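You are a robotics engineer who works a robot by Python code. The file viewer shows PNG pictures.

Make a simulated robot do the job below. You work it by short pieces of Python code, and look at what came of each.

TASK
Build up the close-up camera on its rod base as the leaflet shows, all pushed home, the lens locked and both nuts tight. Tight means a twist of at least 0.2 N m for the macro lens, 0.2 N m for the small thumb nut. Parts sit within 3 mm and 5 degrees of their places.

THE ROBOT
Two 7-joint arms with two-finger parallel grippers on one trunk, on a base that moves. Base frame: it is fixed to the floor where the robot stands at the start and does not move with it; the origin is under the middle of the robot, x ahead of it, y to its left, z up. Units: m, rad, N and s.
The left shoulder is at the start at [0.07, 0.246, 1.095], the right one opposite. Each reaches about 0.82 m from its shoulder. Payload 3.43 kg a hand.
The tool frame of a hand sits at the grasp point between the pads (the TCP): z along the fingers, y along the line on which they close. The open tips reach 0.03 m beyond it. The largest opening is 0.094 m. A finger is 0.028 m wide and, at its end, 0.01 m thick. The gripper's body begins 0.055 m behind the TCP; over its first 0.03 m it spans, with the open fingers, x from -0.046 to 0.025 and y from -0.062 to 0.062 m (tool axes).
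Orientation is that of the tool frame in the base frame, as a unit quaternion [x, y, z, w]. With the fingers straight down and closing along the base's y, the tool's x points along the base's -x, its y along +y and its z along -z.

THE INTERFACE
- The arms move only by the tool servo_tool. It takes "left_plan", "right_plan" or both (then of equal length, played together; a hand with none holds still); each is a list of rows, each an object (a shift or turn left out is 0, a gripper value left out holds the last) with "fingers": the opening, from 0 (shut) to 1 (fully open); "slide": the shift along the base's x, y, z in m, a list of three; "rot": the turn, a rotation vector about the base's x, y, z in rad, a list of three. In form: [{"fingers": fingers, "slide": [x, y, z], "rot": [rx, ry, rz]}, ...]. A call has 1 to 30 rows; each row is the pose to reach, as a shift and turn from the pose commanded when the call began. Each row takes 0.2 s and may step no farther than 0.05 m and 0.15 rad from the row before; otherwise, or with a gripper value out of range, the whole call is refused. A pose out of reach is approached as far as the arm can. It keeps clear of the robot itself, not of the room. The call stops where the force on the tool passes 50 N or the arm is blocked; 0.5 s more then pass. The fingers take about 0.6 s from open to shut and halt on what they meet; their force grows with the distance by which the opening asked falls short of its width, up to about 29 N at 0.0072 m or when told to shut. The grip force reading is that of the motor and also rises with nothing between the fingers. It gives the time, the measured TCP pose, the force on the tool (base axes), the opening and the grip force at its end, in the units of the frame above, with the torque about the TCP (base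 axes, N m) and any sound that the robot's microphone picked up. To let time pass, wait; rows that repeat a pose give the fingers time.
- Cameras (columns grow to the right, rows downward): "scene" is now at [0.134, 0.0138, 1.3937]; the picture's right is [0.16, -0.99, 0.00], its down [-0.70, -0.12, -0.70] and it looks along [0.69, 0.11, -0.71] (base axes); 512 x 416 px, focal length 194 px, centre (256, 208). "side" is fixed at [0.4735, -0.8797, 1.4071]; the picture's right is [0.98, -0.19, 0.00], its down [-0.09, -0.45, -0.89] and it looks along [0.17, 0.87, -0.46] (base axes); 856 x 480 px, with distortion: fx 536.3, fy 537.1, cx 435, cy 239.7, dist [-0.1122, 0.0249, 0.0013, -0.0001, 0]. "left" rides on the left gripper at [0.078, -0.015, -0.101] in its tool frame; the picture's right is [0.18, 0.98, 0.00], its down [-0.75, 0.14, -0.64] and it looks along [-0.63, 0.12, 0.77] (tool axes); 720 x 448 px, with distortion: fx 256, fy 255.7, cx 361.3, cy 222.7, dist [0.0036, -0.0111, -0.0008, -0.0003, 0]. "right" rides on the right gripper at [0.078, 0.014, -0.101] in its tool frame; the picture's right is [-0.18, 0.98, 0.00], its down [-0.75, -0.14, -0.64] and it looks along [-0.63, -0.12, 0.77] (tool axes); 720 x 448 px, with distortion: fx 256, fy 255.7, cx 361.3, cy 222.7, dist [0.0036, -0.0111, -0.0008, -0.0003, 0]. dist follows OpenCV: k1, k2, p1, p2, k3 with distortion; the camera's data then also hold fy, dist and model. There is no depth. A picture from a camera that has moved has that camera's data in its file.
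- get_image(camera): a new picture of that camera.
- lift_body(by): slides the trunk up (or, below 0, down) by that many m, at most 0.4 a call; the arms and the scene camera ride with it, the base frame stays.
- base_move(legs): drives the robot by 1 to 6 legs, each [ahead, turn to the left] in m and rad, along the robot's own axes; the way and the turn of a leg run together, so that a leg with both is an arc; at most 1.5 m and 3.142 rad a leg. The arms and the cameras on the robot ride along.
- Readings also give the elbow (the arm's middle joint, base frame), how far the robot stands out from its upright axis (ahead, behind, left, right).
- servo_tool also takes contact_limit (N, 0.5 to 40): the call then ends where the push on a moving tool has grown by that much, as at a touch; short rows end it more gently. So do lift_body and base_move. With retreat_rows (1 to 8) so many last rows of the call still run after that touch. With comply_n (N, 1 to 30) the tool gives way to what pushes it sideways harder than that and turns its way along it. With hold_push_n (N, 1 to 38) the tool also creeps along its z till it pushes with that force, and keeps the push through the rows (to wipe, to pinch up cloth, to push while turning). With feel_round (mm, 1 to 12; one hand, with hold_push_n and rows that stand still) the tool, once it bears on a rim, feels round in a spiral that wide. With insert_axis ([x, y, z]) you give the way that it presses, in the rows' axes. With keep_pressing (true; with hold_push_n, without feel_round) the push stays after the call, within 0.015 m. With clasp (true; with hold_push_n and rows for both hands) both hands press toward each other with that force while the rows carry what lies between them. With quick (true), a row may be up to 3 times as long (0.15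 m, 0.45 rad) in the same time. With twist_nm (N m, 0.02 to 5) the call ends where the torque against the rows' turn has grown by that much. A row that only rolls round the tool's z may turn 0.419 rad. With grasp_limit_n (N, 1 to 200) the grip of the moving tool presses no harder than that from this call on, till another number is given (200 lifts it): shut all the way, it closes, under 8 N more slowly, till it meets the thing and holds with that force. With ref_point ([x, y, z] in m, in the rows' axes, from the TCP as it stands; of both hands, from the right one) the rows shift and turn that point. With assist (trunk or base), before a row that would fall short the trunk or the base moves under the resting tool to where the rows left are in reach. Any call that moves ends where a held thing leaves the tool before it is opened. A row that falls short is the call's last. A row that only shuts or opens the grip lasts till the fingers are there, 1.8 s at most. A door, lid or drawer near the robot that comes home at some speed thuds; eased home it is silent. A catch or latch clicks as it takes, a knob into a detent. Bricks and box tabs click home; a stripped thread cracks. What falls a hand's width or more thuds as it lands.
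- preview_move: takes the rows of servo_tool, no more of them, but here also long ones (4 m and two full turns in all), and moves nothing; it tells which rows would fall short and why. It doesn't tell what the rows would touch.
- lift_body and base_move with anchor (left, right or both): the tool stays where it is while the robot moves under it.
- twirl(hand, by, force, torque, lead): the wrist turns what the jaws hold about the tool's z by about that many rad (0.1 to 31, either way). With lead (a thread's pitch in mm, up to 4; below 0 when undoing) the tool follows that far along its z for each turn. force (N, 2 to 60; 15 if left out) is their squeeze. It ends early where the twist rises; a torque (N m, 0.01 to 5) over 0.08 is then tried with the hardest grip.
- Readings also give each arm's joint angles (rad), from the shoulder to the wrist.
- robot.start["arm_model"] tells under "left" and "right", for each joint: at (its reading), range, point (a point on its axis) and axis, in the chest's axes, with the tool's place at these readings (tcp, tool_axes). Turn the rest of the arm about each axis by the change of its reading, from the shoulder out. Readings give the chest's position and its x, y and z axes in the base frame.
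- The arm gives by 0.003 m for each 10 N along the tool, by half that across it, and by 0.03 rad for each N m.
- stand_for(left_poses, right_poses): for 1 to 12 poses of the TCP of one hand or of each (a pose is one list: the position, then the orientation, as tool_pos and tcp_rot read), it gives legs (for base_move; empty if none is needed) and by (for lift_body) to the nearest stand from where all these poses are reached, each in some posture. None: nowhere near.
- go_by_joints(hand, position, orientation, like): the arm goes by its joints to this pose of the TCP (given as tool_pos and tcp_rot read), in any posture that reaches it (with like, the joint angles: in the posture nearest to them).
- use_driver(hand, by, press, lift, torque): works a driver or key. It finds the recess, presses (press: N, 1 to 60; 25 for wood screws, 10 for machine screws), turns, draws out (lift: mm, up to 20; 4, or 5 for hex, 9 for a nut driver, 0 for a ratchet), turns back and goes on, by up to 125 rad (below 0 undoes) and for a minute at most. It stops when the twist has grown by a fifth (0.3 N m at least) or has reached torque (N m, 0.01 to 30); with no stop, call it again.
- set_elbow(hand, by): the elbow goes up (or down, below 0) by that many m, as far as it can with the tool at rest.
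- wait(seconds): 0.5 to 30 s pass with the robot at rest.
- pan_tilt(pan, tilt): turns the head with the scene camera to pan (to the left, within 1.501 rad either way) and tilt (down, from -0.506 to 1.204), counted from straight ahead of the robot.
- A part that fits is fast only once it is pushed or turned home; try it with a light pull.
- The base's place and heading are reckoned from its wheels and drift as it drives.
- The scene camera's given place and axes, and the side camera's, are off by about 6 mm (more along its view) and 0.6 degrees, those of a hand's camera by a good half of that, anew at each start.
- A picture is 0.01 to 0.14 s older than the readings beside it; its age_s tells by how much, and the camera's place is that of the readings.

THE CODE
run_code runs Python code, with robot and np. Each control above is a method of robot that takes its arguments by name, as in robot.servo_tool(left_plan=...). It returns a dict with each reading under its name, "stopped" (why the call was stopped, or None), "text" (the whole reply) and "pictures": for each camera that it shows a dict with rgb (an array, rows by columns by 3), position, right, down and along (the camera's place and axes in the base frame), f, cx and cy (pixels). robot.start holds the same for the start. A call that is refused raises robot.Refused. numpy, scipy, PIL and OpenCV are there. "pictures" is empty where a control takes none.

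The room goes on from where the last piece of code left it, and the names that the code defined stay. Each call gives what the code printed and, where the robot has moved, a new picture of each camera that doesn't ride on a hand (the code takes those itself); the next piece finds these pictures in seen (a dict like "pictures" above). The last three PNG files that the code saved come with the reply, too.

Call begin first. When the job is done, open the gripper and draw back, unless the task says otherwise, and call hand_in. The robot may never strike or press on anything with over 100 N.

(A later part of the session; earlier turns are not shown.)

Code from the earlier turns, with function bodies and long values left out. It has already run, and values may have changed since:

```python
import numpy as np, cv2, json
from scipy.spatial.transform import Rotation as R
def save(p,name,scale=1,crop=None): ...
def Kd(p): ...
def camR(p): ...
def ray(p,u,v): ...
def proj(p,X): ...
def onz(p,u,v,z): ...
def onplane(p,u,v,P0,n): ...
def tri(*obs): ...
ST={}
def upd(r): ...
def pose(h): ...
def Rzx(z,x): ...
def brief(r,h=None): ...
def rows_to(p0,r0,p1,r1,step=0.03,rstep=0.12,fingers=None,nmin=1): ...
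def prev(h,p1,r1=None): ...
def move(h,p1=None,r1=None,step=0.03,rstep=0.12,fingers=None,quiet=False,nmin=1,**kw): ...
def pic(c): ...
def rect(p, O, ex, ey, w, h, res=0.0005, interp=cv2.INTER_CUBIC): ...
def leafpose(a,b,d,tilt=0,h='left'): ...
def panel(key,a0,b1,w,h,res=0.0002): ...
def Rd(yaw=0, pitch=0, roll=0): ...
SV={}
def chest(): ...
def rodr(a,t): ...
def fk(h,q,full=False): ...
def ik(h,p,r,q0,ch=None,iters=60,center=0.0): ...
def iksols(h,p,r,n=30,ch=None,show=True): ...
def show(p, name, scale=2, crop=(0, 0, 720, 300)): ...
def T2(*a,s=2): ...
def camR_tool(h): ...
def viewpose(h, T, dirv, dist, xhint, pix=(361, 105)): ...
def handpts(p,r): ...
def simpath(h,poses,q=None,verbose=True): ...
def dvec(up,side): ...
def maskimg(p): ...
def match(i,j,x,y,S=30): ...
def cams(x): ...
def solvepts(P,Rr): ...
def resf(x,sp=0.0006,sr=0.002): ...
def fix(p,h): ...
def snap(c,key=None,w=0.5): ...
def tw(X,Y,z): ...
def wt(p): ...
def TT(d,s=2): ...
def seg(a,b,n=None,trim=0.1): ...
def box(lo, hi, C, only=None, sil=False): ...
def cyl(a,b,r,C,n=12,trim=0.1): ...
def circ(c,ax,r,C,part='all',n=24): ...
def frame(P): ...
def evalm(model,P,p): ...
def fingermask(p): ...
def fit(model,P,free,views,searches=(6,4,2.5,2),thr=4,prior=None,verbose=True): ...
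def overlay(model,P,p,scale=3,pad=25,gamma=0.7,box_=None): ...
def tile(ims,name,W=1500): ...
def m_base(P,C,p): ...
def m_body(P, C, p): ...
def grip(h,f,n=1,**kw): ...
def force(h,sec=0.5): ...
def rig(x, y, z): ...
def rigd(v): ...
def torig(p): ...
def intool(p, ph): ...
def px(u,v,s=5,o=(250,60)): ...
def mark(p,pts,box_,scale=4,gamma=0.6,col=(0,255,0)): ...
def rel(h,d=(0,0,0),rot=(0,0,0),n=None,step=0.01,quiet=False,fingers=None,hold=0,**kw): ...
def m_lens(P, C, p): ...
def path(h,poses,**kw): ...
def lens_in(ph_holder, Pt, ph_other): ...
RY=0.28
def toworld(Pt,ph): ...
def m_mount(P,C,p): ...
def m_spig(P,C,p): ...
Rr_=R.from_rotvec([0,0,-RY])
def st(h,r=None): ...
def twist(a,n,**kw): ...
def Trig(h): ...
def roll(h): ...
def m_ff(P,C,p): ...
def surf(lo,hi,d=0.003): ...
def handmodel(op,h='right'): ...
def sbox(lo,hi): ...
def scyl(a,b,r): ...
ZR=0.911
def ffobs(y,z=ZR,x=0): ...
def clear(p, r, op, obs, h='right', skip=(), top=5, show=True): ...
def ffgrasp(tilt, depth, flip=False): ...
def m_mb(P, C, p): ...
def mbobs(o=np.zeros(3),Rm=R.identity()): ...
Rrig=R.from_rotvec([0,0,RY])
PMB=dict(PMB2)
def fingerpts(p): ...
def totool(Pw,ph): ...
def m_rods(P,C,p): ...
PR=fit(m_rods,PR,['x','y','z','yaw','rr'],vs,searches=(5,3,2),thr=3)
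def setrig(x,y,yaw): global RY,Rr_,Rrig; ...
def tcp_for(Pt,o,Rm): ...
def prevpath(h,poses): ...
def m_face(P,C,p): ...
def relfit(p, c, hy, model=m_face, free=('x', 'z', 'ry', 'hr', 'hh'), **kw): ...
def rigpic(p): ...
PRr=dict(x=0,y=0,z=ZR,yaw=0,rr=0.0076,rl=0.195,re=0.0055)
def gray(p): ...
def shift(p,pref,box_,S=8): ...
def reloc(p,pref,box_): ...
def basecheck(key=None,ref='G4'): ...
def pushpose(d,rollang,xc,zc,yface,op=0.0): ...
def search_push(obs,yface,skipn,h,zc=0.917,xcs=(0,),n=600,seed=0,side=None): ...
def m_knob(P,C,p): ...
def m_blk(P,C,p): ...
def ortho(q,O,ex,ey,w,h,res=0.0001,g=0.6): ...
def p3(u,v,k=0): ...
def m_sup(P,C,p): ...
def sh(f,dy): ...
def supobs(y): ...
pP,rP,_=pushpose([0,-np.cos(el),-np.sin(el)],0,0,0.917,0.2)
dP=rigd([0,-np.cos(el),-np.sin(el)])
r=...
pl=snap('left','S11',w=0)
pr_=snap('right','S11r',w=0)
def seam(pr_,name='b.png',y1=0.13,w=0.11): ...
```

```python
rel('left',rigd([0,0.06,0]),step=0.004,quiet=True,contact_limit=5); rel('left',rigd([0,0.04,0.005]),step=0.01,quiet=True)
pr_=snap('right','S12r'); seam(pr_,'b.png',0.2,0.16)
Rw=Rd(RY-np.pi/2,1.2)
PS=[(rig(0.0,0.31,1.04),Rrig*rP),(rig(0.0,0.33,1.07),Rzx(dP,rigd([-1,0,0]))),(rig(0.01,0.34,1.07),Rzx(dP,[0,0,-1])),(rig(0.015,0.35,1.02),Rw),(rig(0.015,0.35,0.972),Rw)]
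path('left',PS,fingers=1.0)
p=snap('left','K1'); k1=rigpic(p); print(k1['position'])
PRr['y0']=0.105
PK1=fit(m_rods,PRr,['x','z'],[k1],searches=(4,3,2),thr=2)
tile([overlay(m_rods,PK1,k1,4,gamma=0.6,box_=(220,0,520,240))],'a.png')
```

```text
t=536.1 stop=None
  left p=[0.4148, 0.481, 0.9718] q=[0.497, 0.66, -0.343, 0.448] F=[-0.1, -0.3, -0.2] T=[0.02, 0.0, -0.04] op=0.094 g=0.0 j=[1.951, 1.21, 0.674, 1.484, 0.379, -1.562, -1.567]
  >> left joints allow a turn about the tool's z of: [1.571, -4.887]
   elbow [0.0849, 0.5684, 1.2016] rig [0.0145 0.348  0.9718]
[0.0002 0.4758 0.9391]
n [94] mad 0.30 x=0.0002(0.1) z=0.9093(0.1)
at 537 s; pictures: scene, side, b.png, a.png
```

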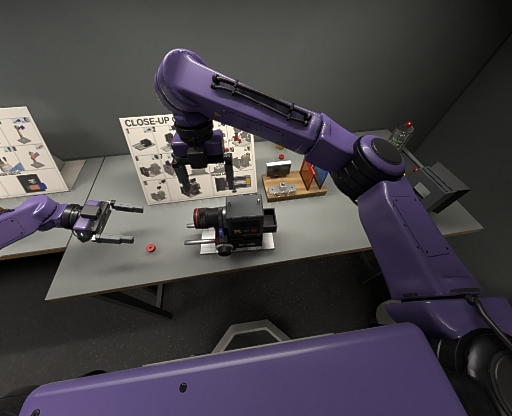

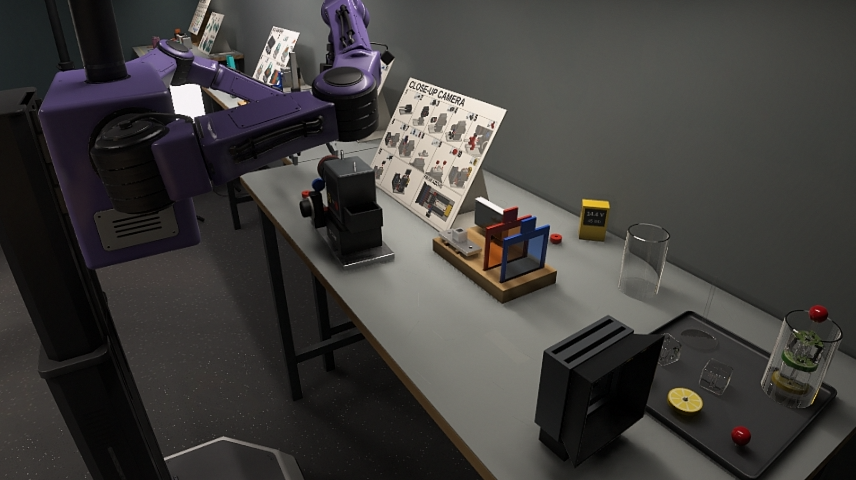

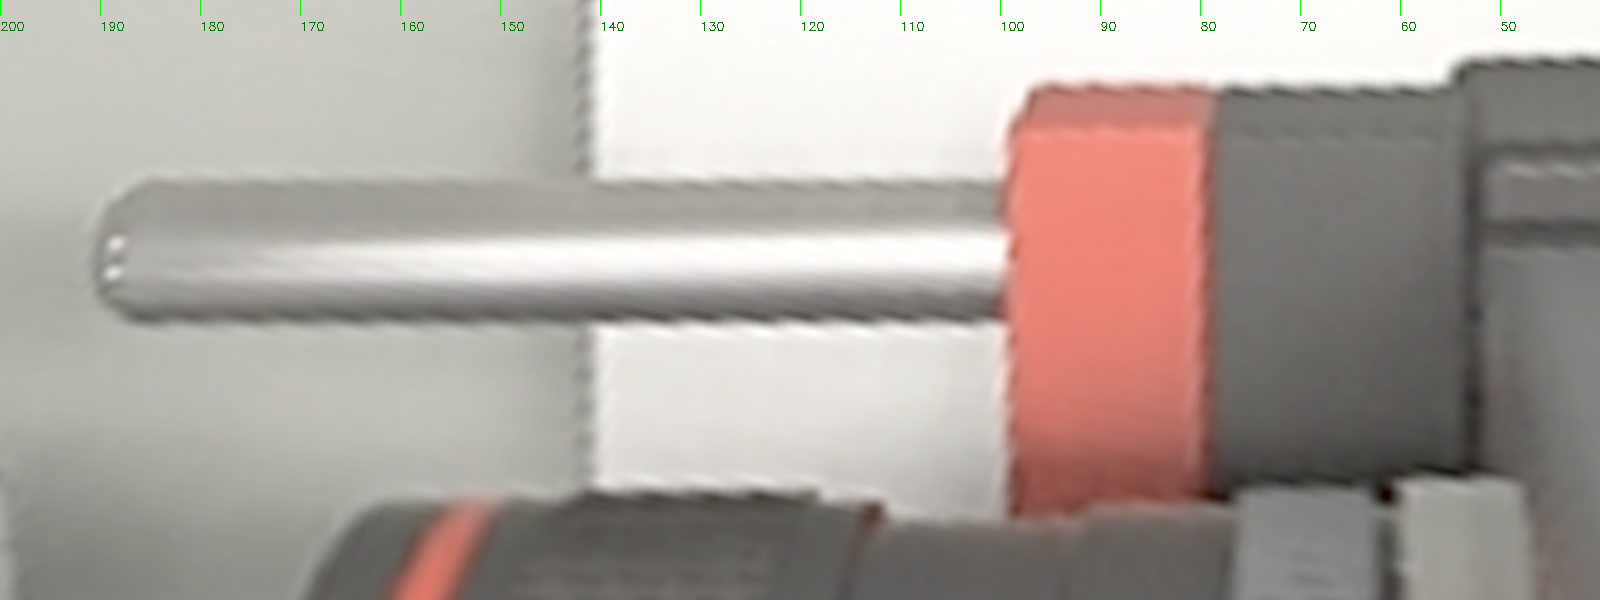

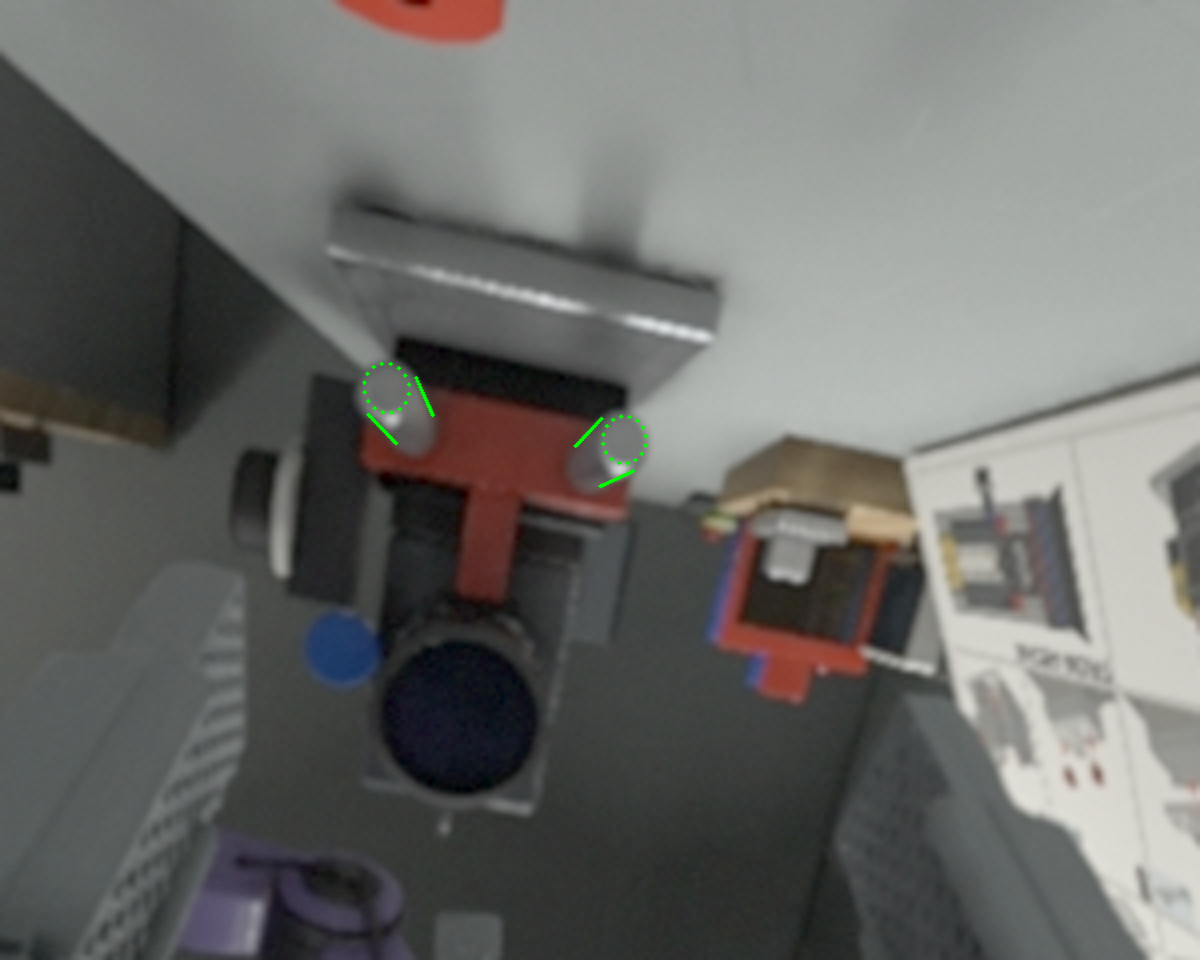

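```python
prevpath('right',[(rig(0,0.1,1.25),Rd(RY+np.pi)),(rig(0,0.243,1.24),Rd(RY+np.pi)),(rig(0,0.243,1.071),Rd(RY+np.pi)),(rig(0,0.18,1.071),Rd(RY+np.pi))])
oM,RM_=frame(PMB); ym=PMB['yaw']-np.pi
gM=oM+RM_.apply([0,0.0372,0.160]); print(gM,wt(gM))
PS=[(rig(0.0,0.0,1.17),Rd(RY+2.2)),(rig(0.02,-0.2,1.17),Rd(RY+1.0)),(tw(0.57,-0.5,1.15),Rd(ym)),(gM+[0,0,0.06],Rd(ym))]
prevpath('right',PS+[(gM,Rd(ym))])
path('right',PS); print(ST['right_elbow'])
p=snap('right','K2')
PMB2=fit(m_mb,PMB,['x','y','z','yaw'],[p],searches=(4,3,2),prior=dict(z=0.001))
tile([overlay(m_mb,PMB2,p,4,gamma=0.5)],'a.png')
```

```text
right hand would fall short: row 2, 3 (row 2: the arm would meet the robot's body; short by 0.058 m and 0.0 rad; another posture of the arm reaches the last pose; with assist the robot looks for a place from which the rows are in reach)
[ 0.7512 -0.4421  1.0337] [ 0.5608 -0.6673  1.0337]
every row is in reach
t=545.8 stop=None
  right p=[0.7497, -0.4407, 1.0929] q=[-0.209, 0.978, 0.0, 0.002] F=[-1.1, 0.4, 0.2] T=[0.02, -0.02, -0.02] op=0.0937 g=0.2 j=[2.091, 1.199, 1.11, 0.827, -0.73, -2.117, 0.237]
  >> right joints allow a turn about the tool's z of: [2.793, -3.316]
   elbow [0.4204, -0.3893, 1.2316] rig [ 0.0836 -0.6302  1.0929]
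[0.4204, -0.3893, 1.2316]
n [144] mad 0.27 x=0.7351(0.1) y=-0.4062(0.1) z=0.8729(0.3) yaw=3.5706(1.6)
at 546 s; pictures: scene, side, a.png
```

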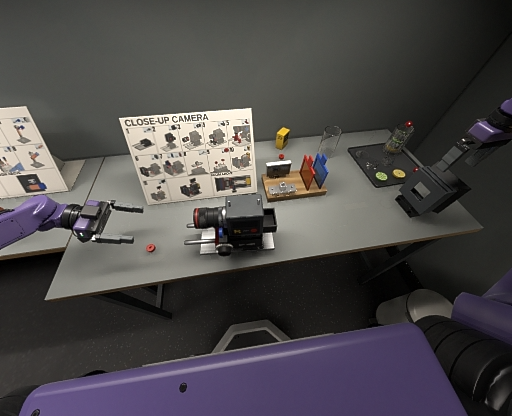

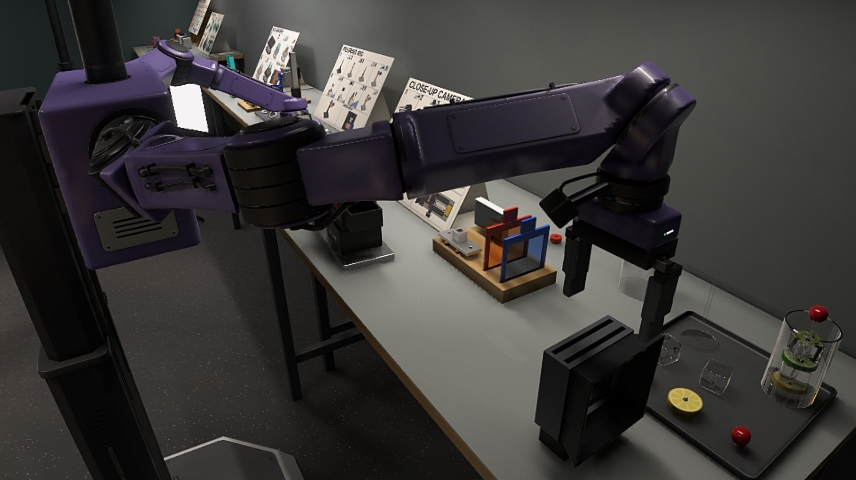

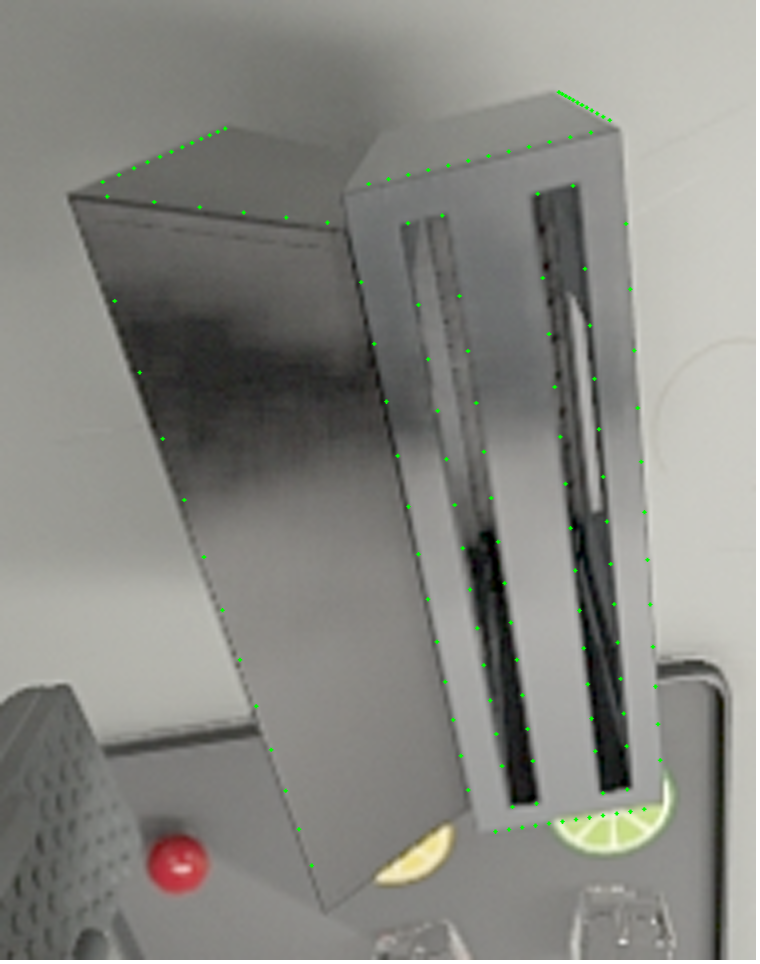

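```python
PMB=dict(PMB2); PMB['z']=0.8735; PMB['yaw']=3.568
oM,RM_=frame(PMB); ym=PMB['yaw']-np.pi
gM=oM+RM_.apply([0,0.0373,0.159])
move('right',gM+[0,0,0.04],Rd(ym),quiet=True)
r=move('right',gM,Rd(ym),contact_limit=4); assert not r['stopped']
grip('right',0.083/0.094); p0=snap('right','K3')
grip('right',0.0,grasp_limit_n=7); st('right'); 
r=grip('right',0.0,grasp_limit_n=200); brief(r,'right'); pg=snap('right','K4'); st('right')
tile([overlay(m_mb,PMB,p0,2,gamma=0.5,box_=(150,0,560,290)),overlay(m_mb,PMB,pg,2,gamma=0.5,box_=(150,0,560,290))],'a.png',1700)
```

```text
t=549.3 stop=None
  right p=[0.7515, -0.4383, 1.0332] q=[-0.213, 0.977, 0.0, -0.002] F=[-0.1, -0.5, -0.1] T=[0.01, 0.0, 0.03] op=0.0937 g=0.0 j=[2.011, 1.225, 1.054, 0.876, -0.77, -1.941, 0.152]
  >> right joints allow a turn about the tool's z of: [2.967, -3.142]
 right rig [ 0.0856 -0.6283  1.0328] z [-0.004  0.    -1.   ] x [-0.989 -0.151  0.004] F [ 0.  -1.4 -0.1] T [-0.08  0.02 -0.02] op 0.0747
t=552.7 stop=None
  right p=[0.7512, -0.4382, 1.0315] q=[-0.213, 0.977, -0.003, -0.001] F=[0.4, -2.3, 1.7] T=[-0.08, -0.08, 0.01] op=0.0746 g=28.9 j=[2.014, 1.229, 1.052, 0.887, -0.777, -1.937, 0.157]
  >> right joints allow a turn about the tool's z of: [2.967, -3.142]
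 right rig [ 0.0857 -0.6282  1.0315] z [-0.002 -0.006 -1.   ] x [-0.989 -0.151  0.003] F [ 0.2 -0.8  0.9] T [-0.1   0.03  0.  ] op 0.0746
at 553 s; pictures: scene, side, a.png
```

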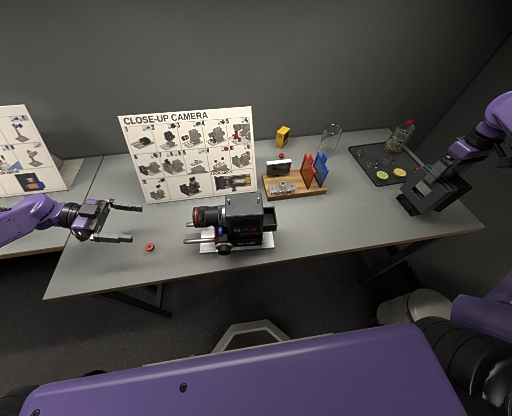

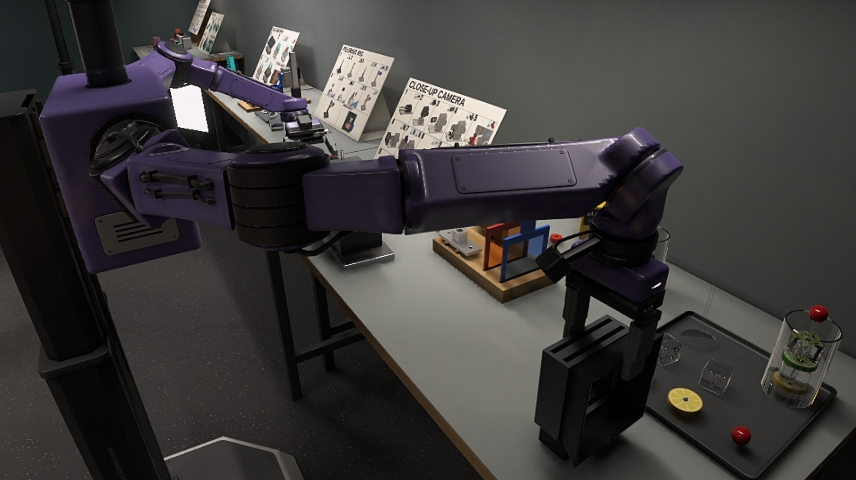

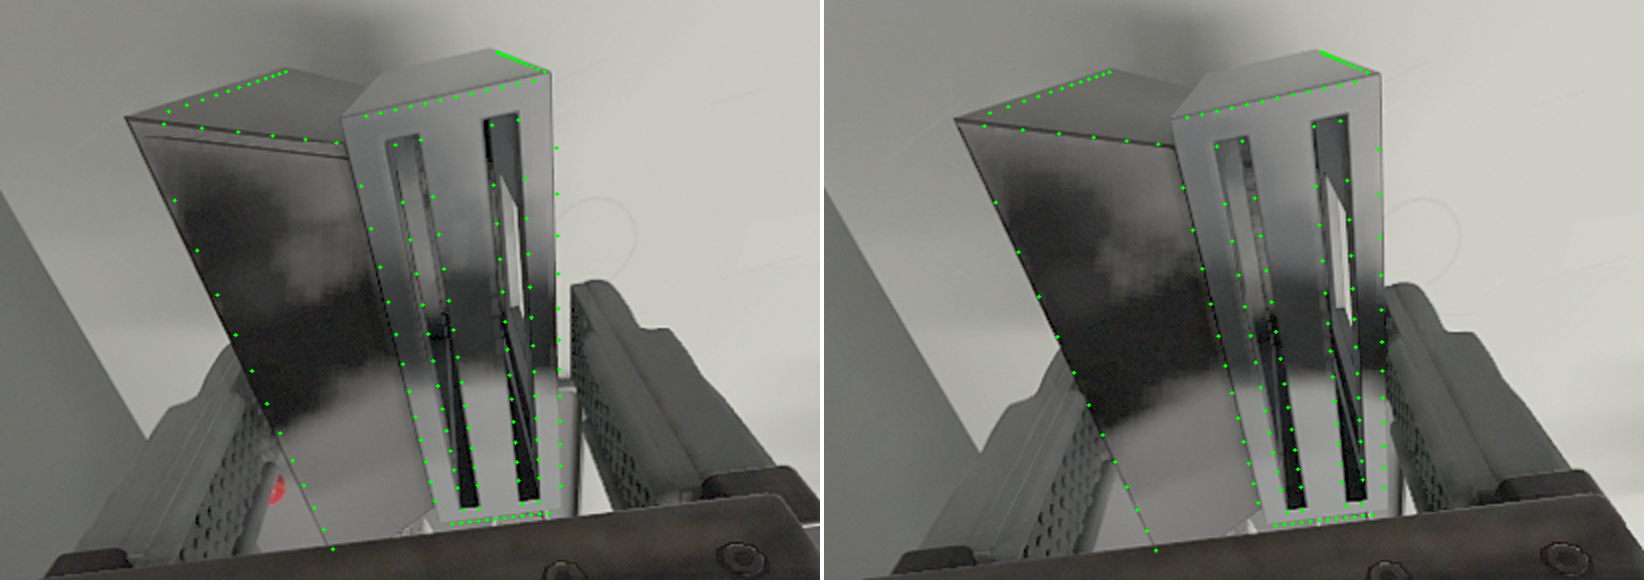

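```python
PMt=totool(PMB,pg); PMt=fit(m_mb,PMt,['x','y','z','yaw','rx','ry'],[intool(pg,pg)],searches=(3,2))
rel('right',[0,0,0.008],n=4,quiet=True)
for k in range(3):
    p=snap('right','K5',w=0.5 if k==0 else 4); st('right')
    P1=fit(m_mb,PMt,['x','y','z','yaw','rx','ry'],[intool(p,p)],searches=(3,2))
tile([overlay(m_mb,P1,intool(p,p),2,gamma=0.5,box_=(150,0,560,290))],'a.png',1700)
```

```text
n [103] mad 0.27 x=0.0023(0.2) y=0.0334(0.5) z=0.1571(0.3) yaw=-0.0013(1.3) rx=0.0272(3.5) ry=0.0092(1.5)
 right rig [ 0.0855 -0.6294  1.039 ] z [-0.002 -0.004 -1.   ] x [-0.989 -0.151  0.003] F [-0.5 -0.2 -3.9] T [-0.05  0.   -0.04] op 0.0746
n [105] mad 0.27 x=0.0009(0.2) y=0.0338(0.5) z=0.1569(0.4) yaw=0.0010(1.4) rx=0.0271(3.9) ry=0.0026(1.3)
 right rig [ 0.0855 -0.6293  1.039 ] z [-0.002 -0.004 -1.   ] x [-0.989 -0.151  0.003] F [-0.5 -0.7 -4.1] T [-0.02 -0.01 -0.03] op 0.0746
n [105] mad 0.35 x=0.0008(0.2) y=0.0339(0.6) z=0.1570(0.4) yaw=0.0018(1.4) rx=0.0267(4.1) ry=0.0026(1.4)
 right rig [ 0.0855 -0.6293  1.039 ] z [-0.002 -0.004 -1.   ] x [-0.989 -0.151  0.003] F [-0.3  0.3 -2.9] T [ 0.    0.   -0.01] op 0.0746
n [105] mad 0.32 x=0.0008(0.2) y=0.0340(0.5) z=0.1569(0.4) yaw=0.0022(1.5) rx=0.0258(4.0) ry=0.0029(1.3)
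at 564 s; pictures: scene, side, a.png
```

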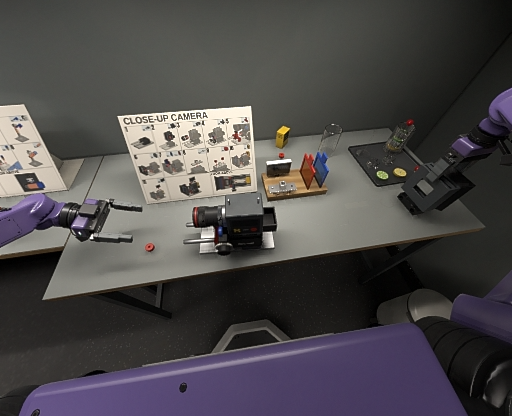

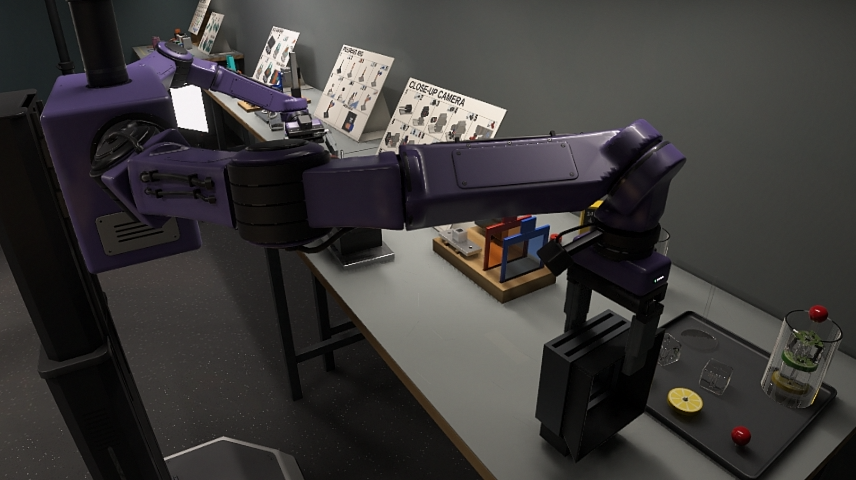

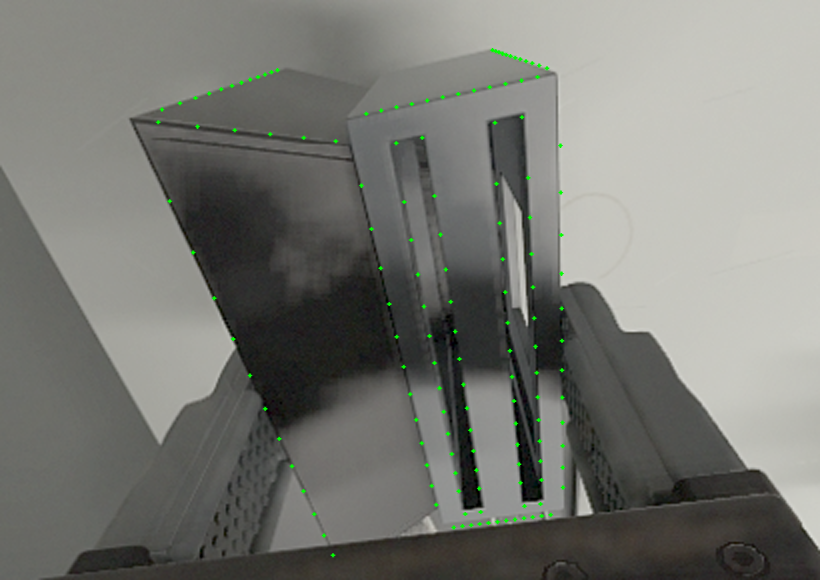

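```python
PMt=fit(m_mb,totool(PMB,pg),['x','y','z','yaw','ry'],[intool(p,p)],searches=(3,2))
p_,r_=pose('right')
PS=[(p_+[0,0,0.09],r_),(tw(0.54,-0.45,1.16),Rd(ym+0.5)),(tw(0.54,-0.42,1.2),Rd(ym+1.8)),(tw(0.54,-0.40,1.24),Rd(RY+np.pi))]
prevpath('right',PS)
path('right',PS,step=0.02,rstep=0.08)
def chest_after(dx,dth,dz=0):
    c,C=chest(); Rz=R.from_rotvec([0,0,dth]).as_matrix(); return c+(Rz@C)[:,0]*dx+[0,0,dz],Rz@C
for dx,dth,dz in[(0,0,0),(0,0.2,0.05),(0.03,0.25,0.06),(0.05,0.3,0.06)]:
    for tg in(rig(0,0.243,1.071),rig(0,0.243,1.26)):
        q,e,m,pts=ik('right',tg,Rd(RY+np.pi),[1.7,0,1.8,1.2,-0.5,-2.4,-0.8],chest_after(dx,dth,dz),center=0.02); print(dx,dth,q.round(2),round(e,3),round(m,2))
```

```text
n [101] mad 0.44 x=0.0003(0.2) y=0.0375(0.1) z=0.1558(0.4) yaw=0.0057(1.3) ry=0.0013(1.8)
every row is in reach
t=575.6 stop=None
  right p=[0.6427, -0.1954, 1.2399] q=[0.991, 0.137, 0.004, -0.001] F=[0.3, 0.3, -3.8] T=[0.06, 0.02, 0.0] op=0.0746 g=28.8 j=[2.475, 1.114, 1.152, 1.532, -0.126, -2.616, -1.588]
  >> right joints allow a turn about the tool's z of: [5.061, -1.571]
   elbow [0.3992, -0.3816, 1.2842] rig [ 0.048  -0.365   1.2399]
0 0 [ 1.81 -0.4   1.57  0.77 -0.67 -2.02 -1.18] 0.034 0.0
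0 0 [ 2.2  -0.4   1.59  0.03  0.03 -2.71 -1.06] 0.221 0.0
0 0.2 [ 1.77 -0.1   1.44  1.18 -0.75 -1.82 -1.06] 0.0 0.31
0 0.2 [ 2.14 -0.22  1.45  0.82 -0.21 -2.21 -1.03] 0.0 0.18
0.03 0.25 [ 1.79  0.02  1.42  1.39 -0.79 -1.77 -0.94] 0.0 0.42
0.03 0.25 [ 2.18 -0.06  1.43  1.12 -0.24 -2.09 -0.95] 0.0 0.34
0.05 0.3 [ 1.81  0.12  1.41  1.54 -0.8  -1.74 -0.86] 0.0 0.52
0.05 0.3 [ 2.21  0.06  1.44  1.29 -0.25 -2.05 -0.87] 0.0 0.46
at 576 s; pictures: scene, side
```

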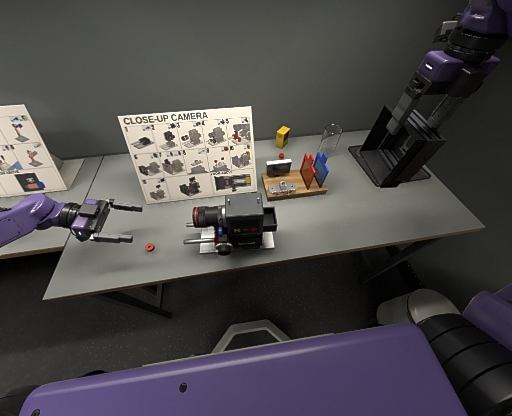

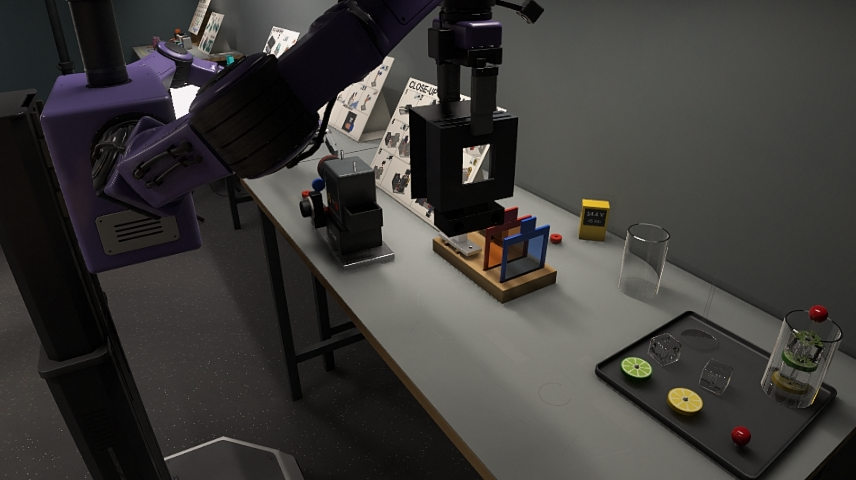

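```python
r=upd(robot.lift_body(by=0.06,anchor='left')); brief(r)
r=upd(robot.base_move(legs=[[0.03,0.25]],anchor='left')); brief(r); print(ST['robot x, y, heading'],ST['chest position'],ST['trunk travel left (down, up)'])
p=snap('left','K6'); k6=rigpic(p); print(k6['position'])
PK6=fit(m_rods,PRr,['x','z'],[k6],searches=(5,3,2),thr=2)
tile([overlay(m_rods,PK6,k6,4,gamma=0.6,box_=(220,0,520,240))],'a.png')
```

```text
t=577.1 stop=None
  left p=[0.4165, 0.4814, 0.9733] q=[0.497, 0.659, -0.343, 0.448] F=[-0.3, 0.0, -0.8] T=[-0.04, -0.01, 0.01] op=0.094 g=0.1 j=[1.785, 1.126, 0.681, 1.389, 0.454, -1.543, -1.719]
  right p=[0.6433, -0.1974, 1.2995] q=[0.991, 0.137, 0.003, 0.0] F=[0.6, -0.4, -4.3] T=[0.04, 0.03, -0.03] op=0.0746 g=27.9 j=[2.505, 1.107, 1.11, 1.529, -0.134, -2.59, -1.618]
t=580.1 stop=None
  left p=[0.4175, 0.4794, 0.972] q=[0.497, 0.659, -0.343, 0.448] F=[0.1, 0.1, 1.2] T=[-0.01, -0.01, 0.01] op=0.094 g=0.1 j=[1.674, 0.766, 0.789, 1.271, 0.522, -1.566, -1.702]
  right p=[0.7053, -0.0381, 1.3003] q=[0.966, 0.258, 0.002, -0.003] F=[0.7, -0.1, -3.7] T=[0.04, 0.06, 0.03] op=0.0746 g=29.1 j=[2.515, 1.105, 1.1, 1.531, -0.136, -2.581, -1.623]
[0.1038, 0.0389, 0.587] [0.1012, 0.0408, 1.2329] [-0.812, 0.028]
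[0.0016 0.4722 0.9377]
n [93] mad 0.19 x=0.0020(0.1) z=0.9084(0.1)
at 581 s; pictures: scene, side, a.png
```

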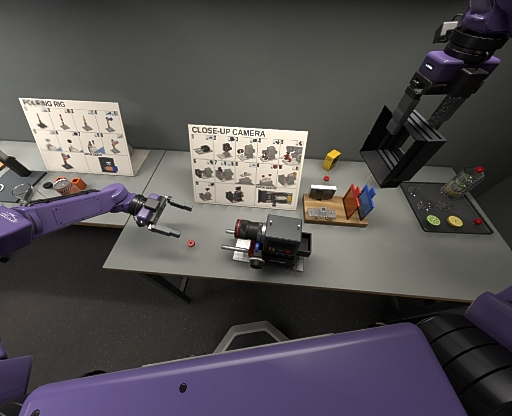

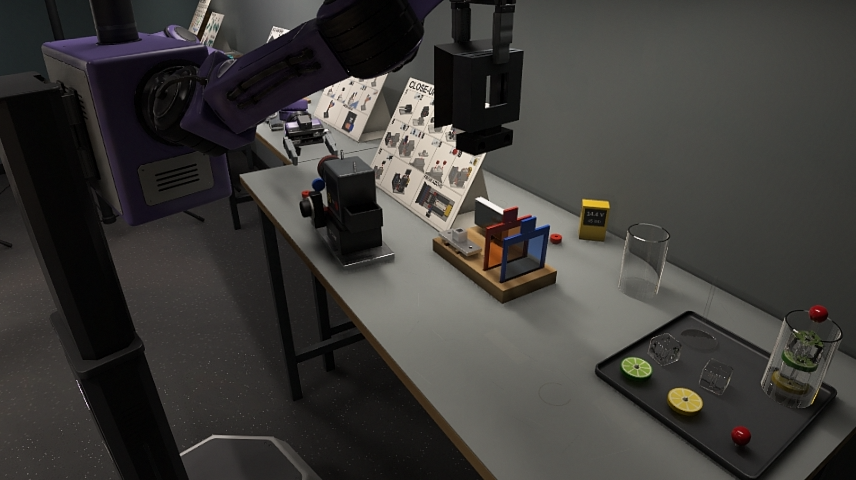

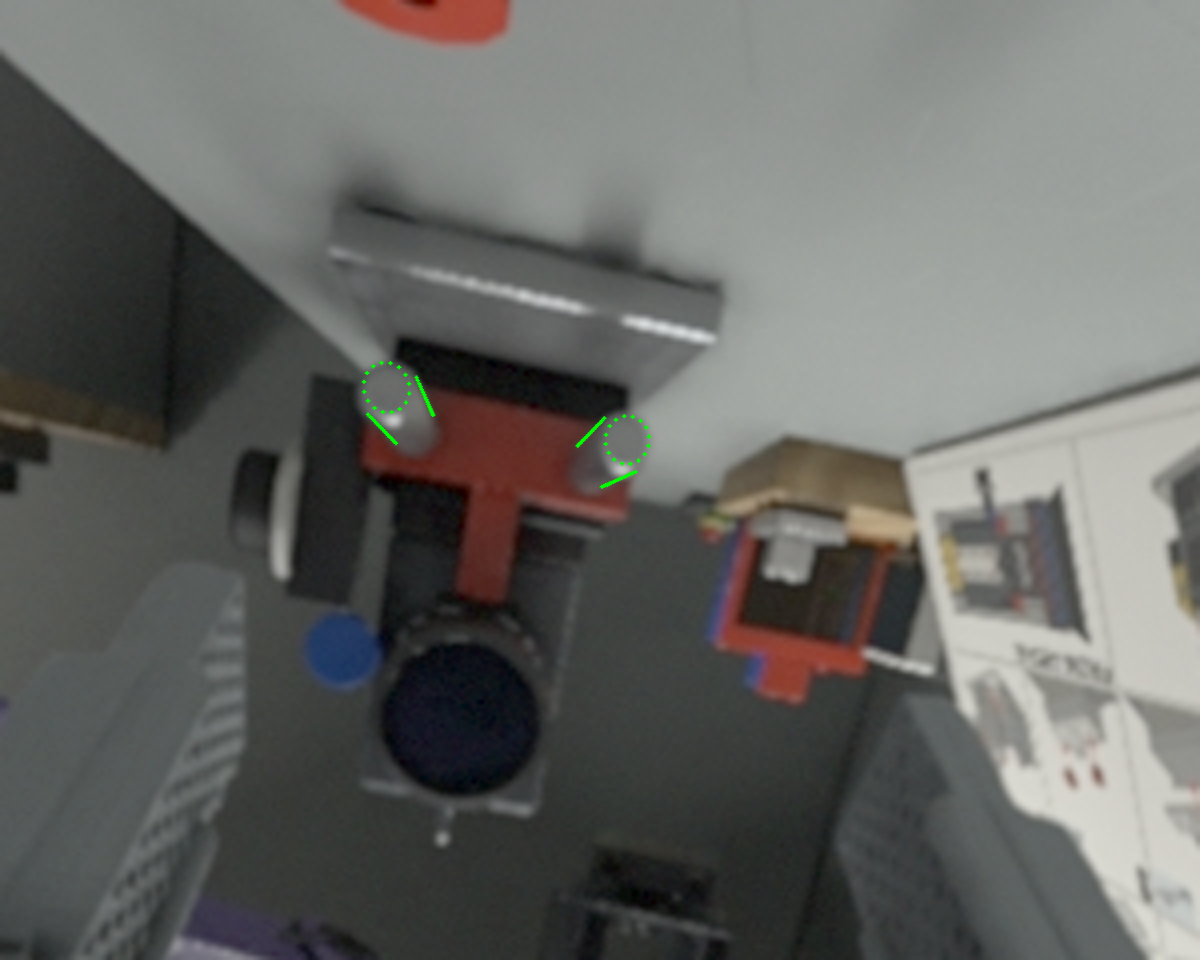

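```python
c=rig(0.0015,0,0); setrig(c[0],c[1],RY)
pA,rA=tcp_for(PMt,rig(0,0.213,ZR),Rrig); print(torig(pA),(Rr_*rA).as_matrix().round(3))
PS=[(rig(0.03,-0.05,1.29),rA),(np.r_[pA[:2],1.28],rA),(pA+[0,0,0.05],rA),(pA,rA)]
t=prevpath('right',PS+[(pA+rigd([0,-0.07,0]),rA)])
if 'every row' in t:
    path('right',PS[:2],step=0.02); path('right',PS[2:],step=0.015)
    p=snap('left','K7'); pr_=snap('right','K7r',w=0)
    Q=toworld(PMt,pr_); c=torig(frame(Q)[0]); print(c)
    tile([mark(p,[],(220,0,520,280),3,0.45),overlay(m_rods,PR,pr_,2,gamma=0.6,box_=(150,0,600,290))],'a.png',1900)
```

```text
[-0.0011  0.2499  1.067 ] [[ 1.     0.009  0.003]
 [ 0.009 -1.     0.004]
 [ 0.003 -0.004 -1.   ]]
every row is in reach
t=587.8 stop=None
  right p=[0.4294, 0.3841, 1.2797] q=[0.99, 0.142, 0.001, -0.004] F=[-0.1, -0.3, -4.1] T=[0.0, 0.02, -0.01] op=0.0746 g=28.2 j=[2.323, -0.152, 1.248, 0.995, -0.049, -2.03, -1.105]
  >> right joints allow a turn about the tool's z of: [1.396, -2.618]
   elbow [0.4321, 0.0486, 1.4213] rig [0.0005 0.2508 1.2797]
t=592.1 stop=None
  right p=[0.428, 0.3829, 1.0675] q=[0.989, 0.146, 0.001, -0.002] F=[0.4, 0.4, -3.5] T=[0.04, 0.01, 0.01] op=0.0746 g=29.0 j=[2.046, -0.103, 1.105, 1.347, -0.543, -1.459, -1.201]
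  >> right joints allow a turn about the tool's z of: [1.745, -2.618]
   elbow [0.4812, 0.0608, 1.3496] rig [-0.0012  0.2501  1.0675]
[-0.0001  0.2133  0.9114]
at 593 s; pictures: scene, side, a.png
```

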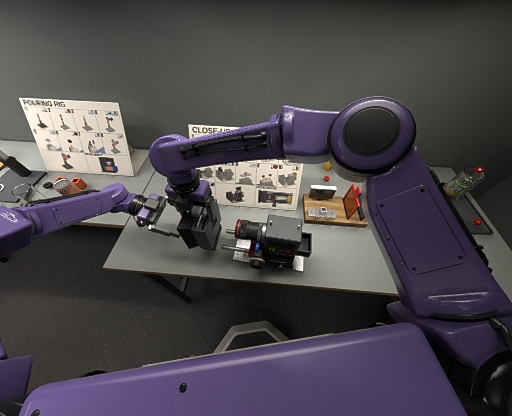

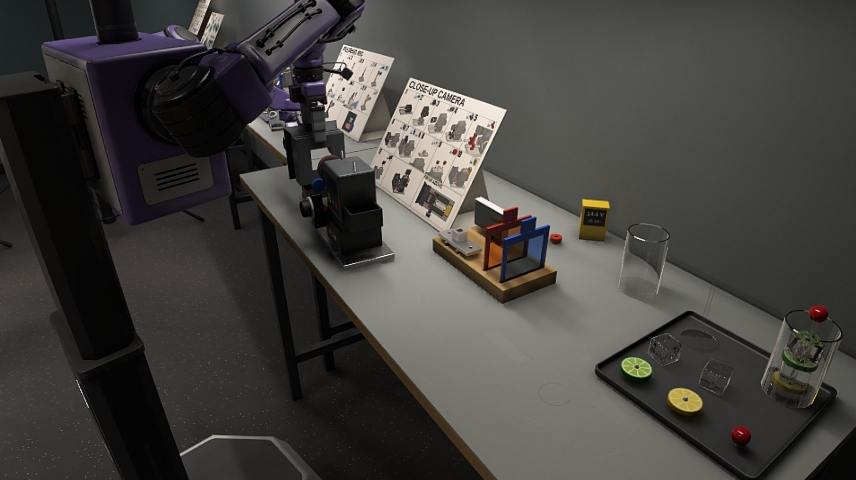

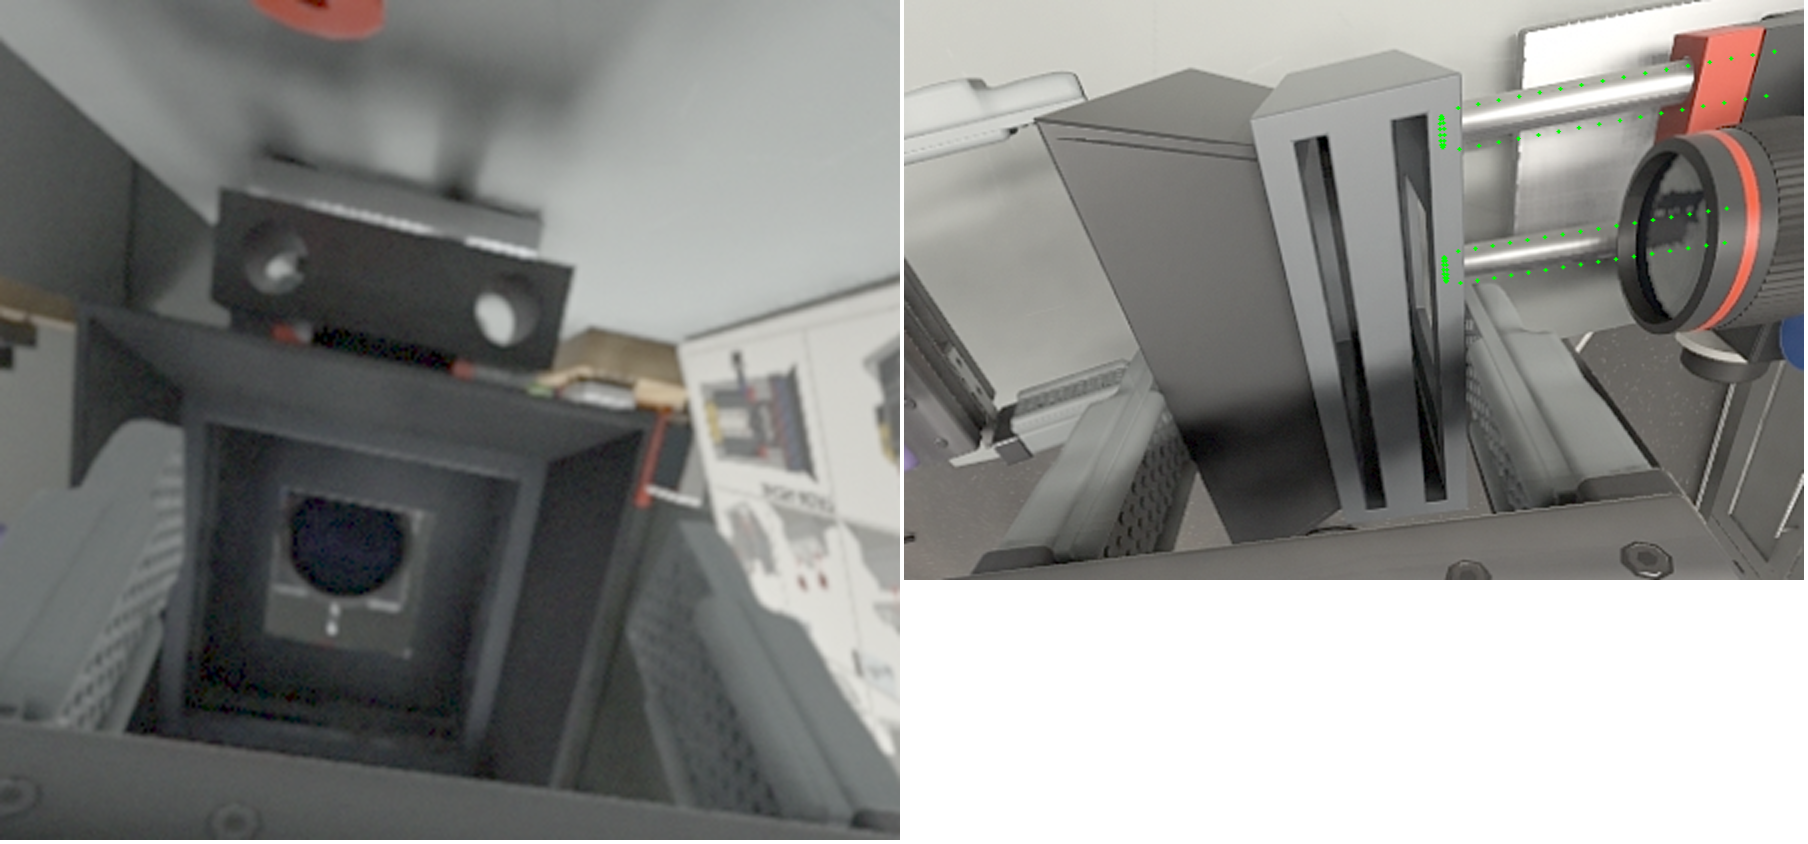

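```python
print(shift(p,SV['K6'],(450,112,495,160)))
q=reloc(p,SV['K6'],(450,112,495,160)); 
k6=rigpic(SV['K6']); PK6=fit(m_rods,PRr,['x','z'],[k6],searches=(3,2),thr=2)
def m_face2(P,C,p):
    y=0; h=P['hh']; L=[]
    for s in(-1,1): L+=circ([s*0.03,y,0],[0,1,0],P['hr'],C,n=24)
    on=np.ones(12,bool)
    L+=[seg([-.045,y,-h],[.045,y,-h])+(on,),seg([.045,y,-h],[.045,y,h])+(on,),seg([-.045,y,-h],[-.045,y,h])+(on,)]
    return L
P_,q_=relfit(q,[0,0.25,0.910],0,model=m_face2,free=('x','y','z','ry'),hr=0.008,hh=0.013)
tile([overlay(m_face2,P_,q_,8,gamma=0.45,pad=12)],'a.png',2000)
```

```text
(array([-0.0727, -0.0049], dtype=float32), 0.9991803765296936)
shift [-0.07 -0.  ] 0.999
n [94] mad 0.27 x=0.0005(0.1) z=0.9088(0.1)
n [79] mad 0.17 x=0.0024(0.1) y=0.2548(0.4) z=0.9083(0.1) ry=-0.0003(2.9)
at 593 s; pictures: a.png
```

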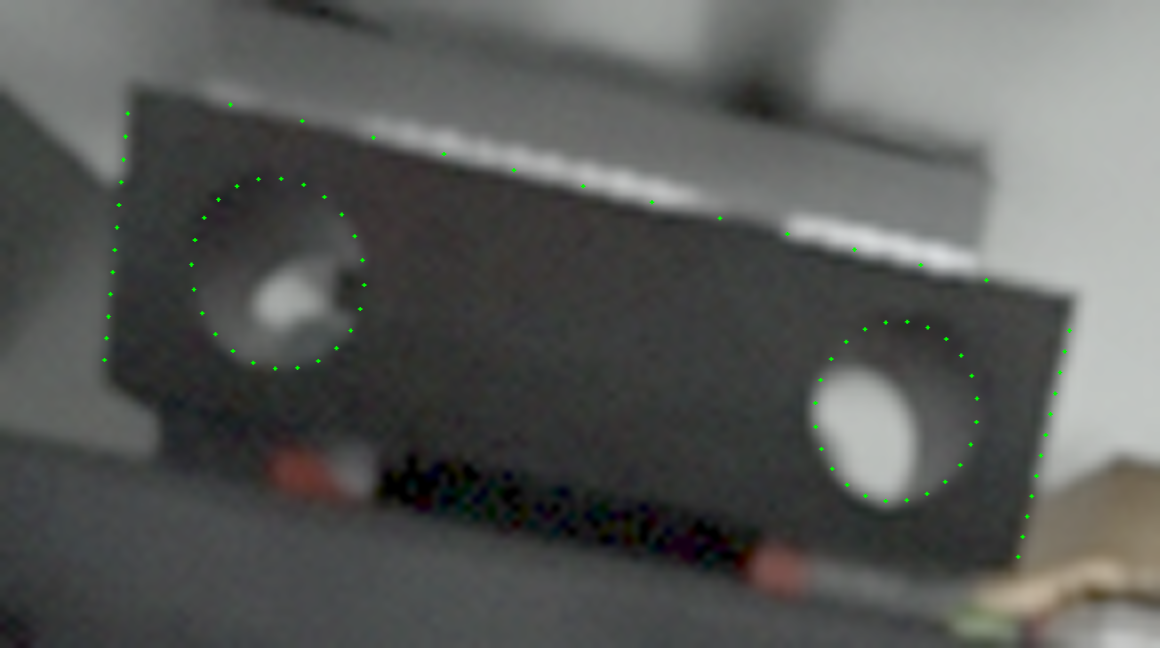

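```python
rel('right',rigd([-0.0019,-0.013,0.0003]),n=5,hold=1,quiet=True); st('right')
p=snap('left','K8'); q=reloc(p,SV['K6'],(450,112,495,160))
P_,q_=relfit(q,[0,0.2415,0.909],0,model=m_face2,free=('x','y','z','ry'),hr=0.008,hh=0.013)
tile([overlay(m_face2,P_,q_,8,gamma=0.45,pad=12)],'a.png',2000)
```

```text
right rig [-0.0025  0.2374  1.0666] z [ 0.003  0.004 -1.   ] x [1.    0.015 0.003] F [-0.9 -0.  -3.7] T [0.07 0.01 0.  ] op 0.0746
shift [-0.08  0.  ] 0.999
n [80] mad 0.25 x=0.0003(0.1) y=0.2415(0.4) z=0.9086(0.1) ry=0.0092(3.0)
at 595 s; pictures: scene, side, a.png
```

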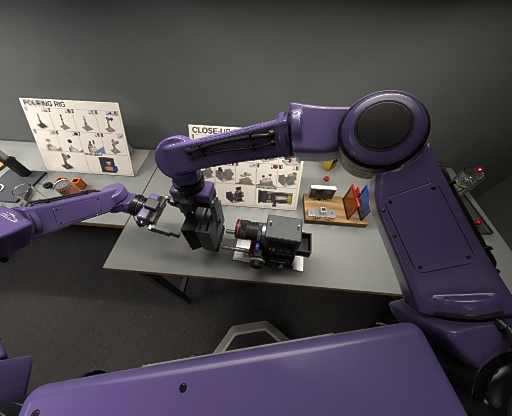

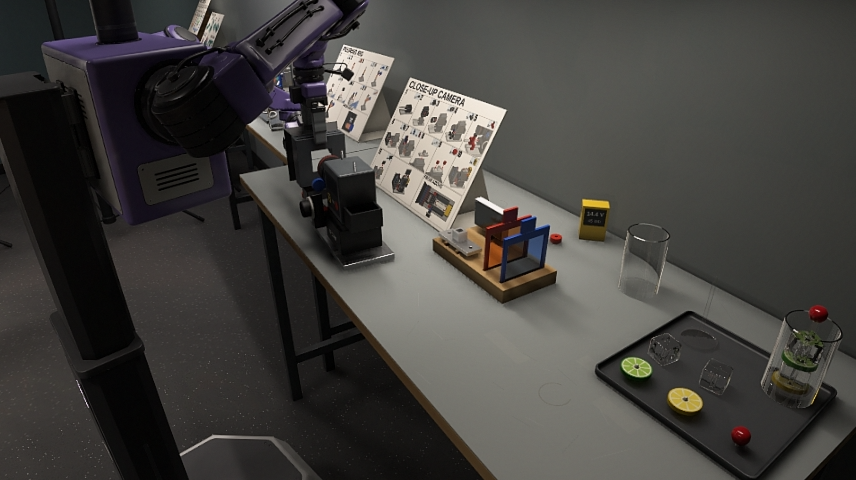

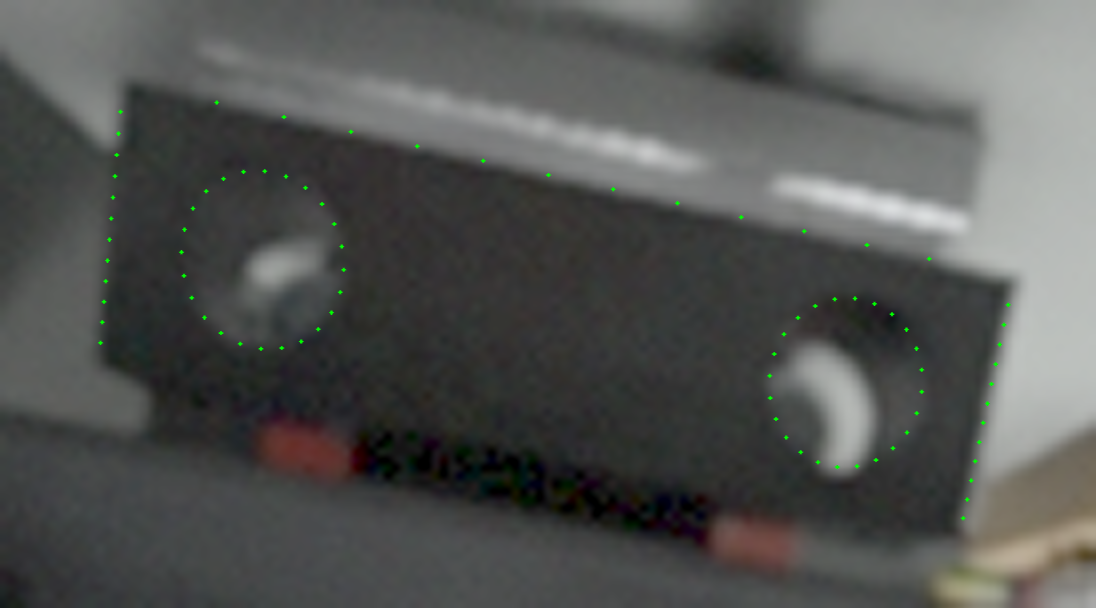

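```python
import inspect
st('right'); st('left')
print(torig(pose('right')[0]))
```

```text
 right rig [-0.0032  0.2369  1.0669] z [ 0.003  0.004 -1.   ] x [1.    0.015 0.003] F [ 1.  -0.4 -3.5] T [ 0.03 -0.01  0.05] op 0.0746
 left rig [0.014  0.3466 0.9719] z [-0.005 -0.932 -0.362] x [-0.004  0.362 -0.932] F [ 0.7 -0.1  0.8] T [-0.01  0.01  0.01] op 0.094
[-0.0032  0.2369  1.0669]
at 595 s; pictures: none, as the robot has not moved
```

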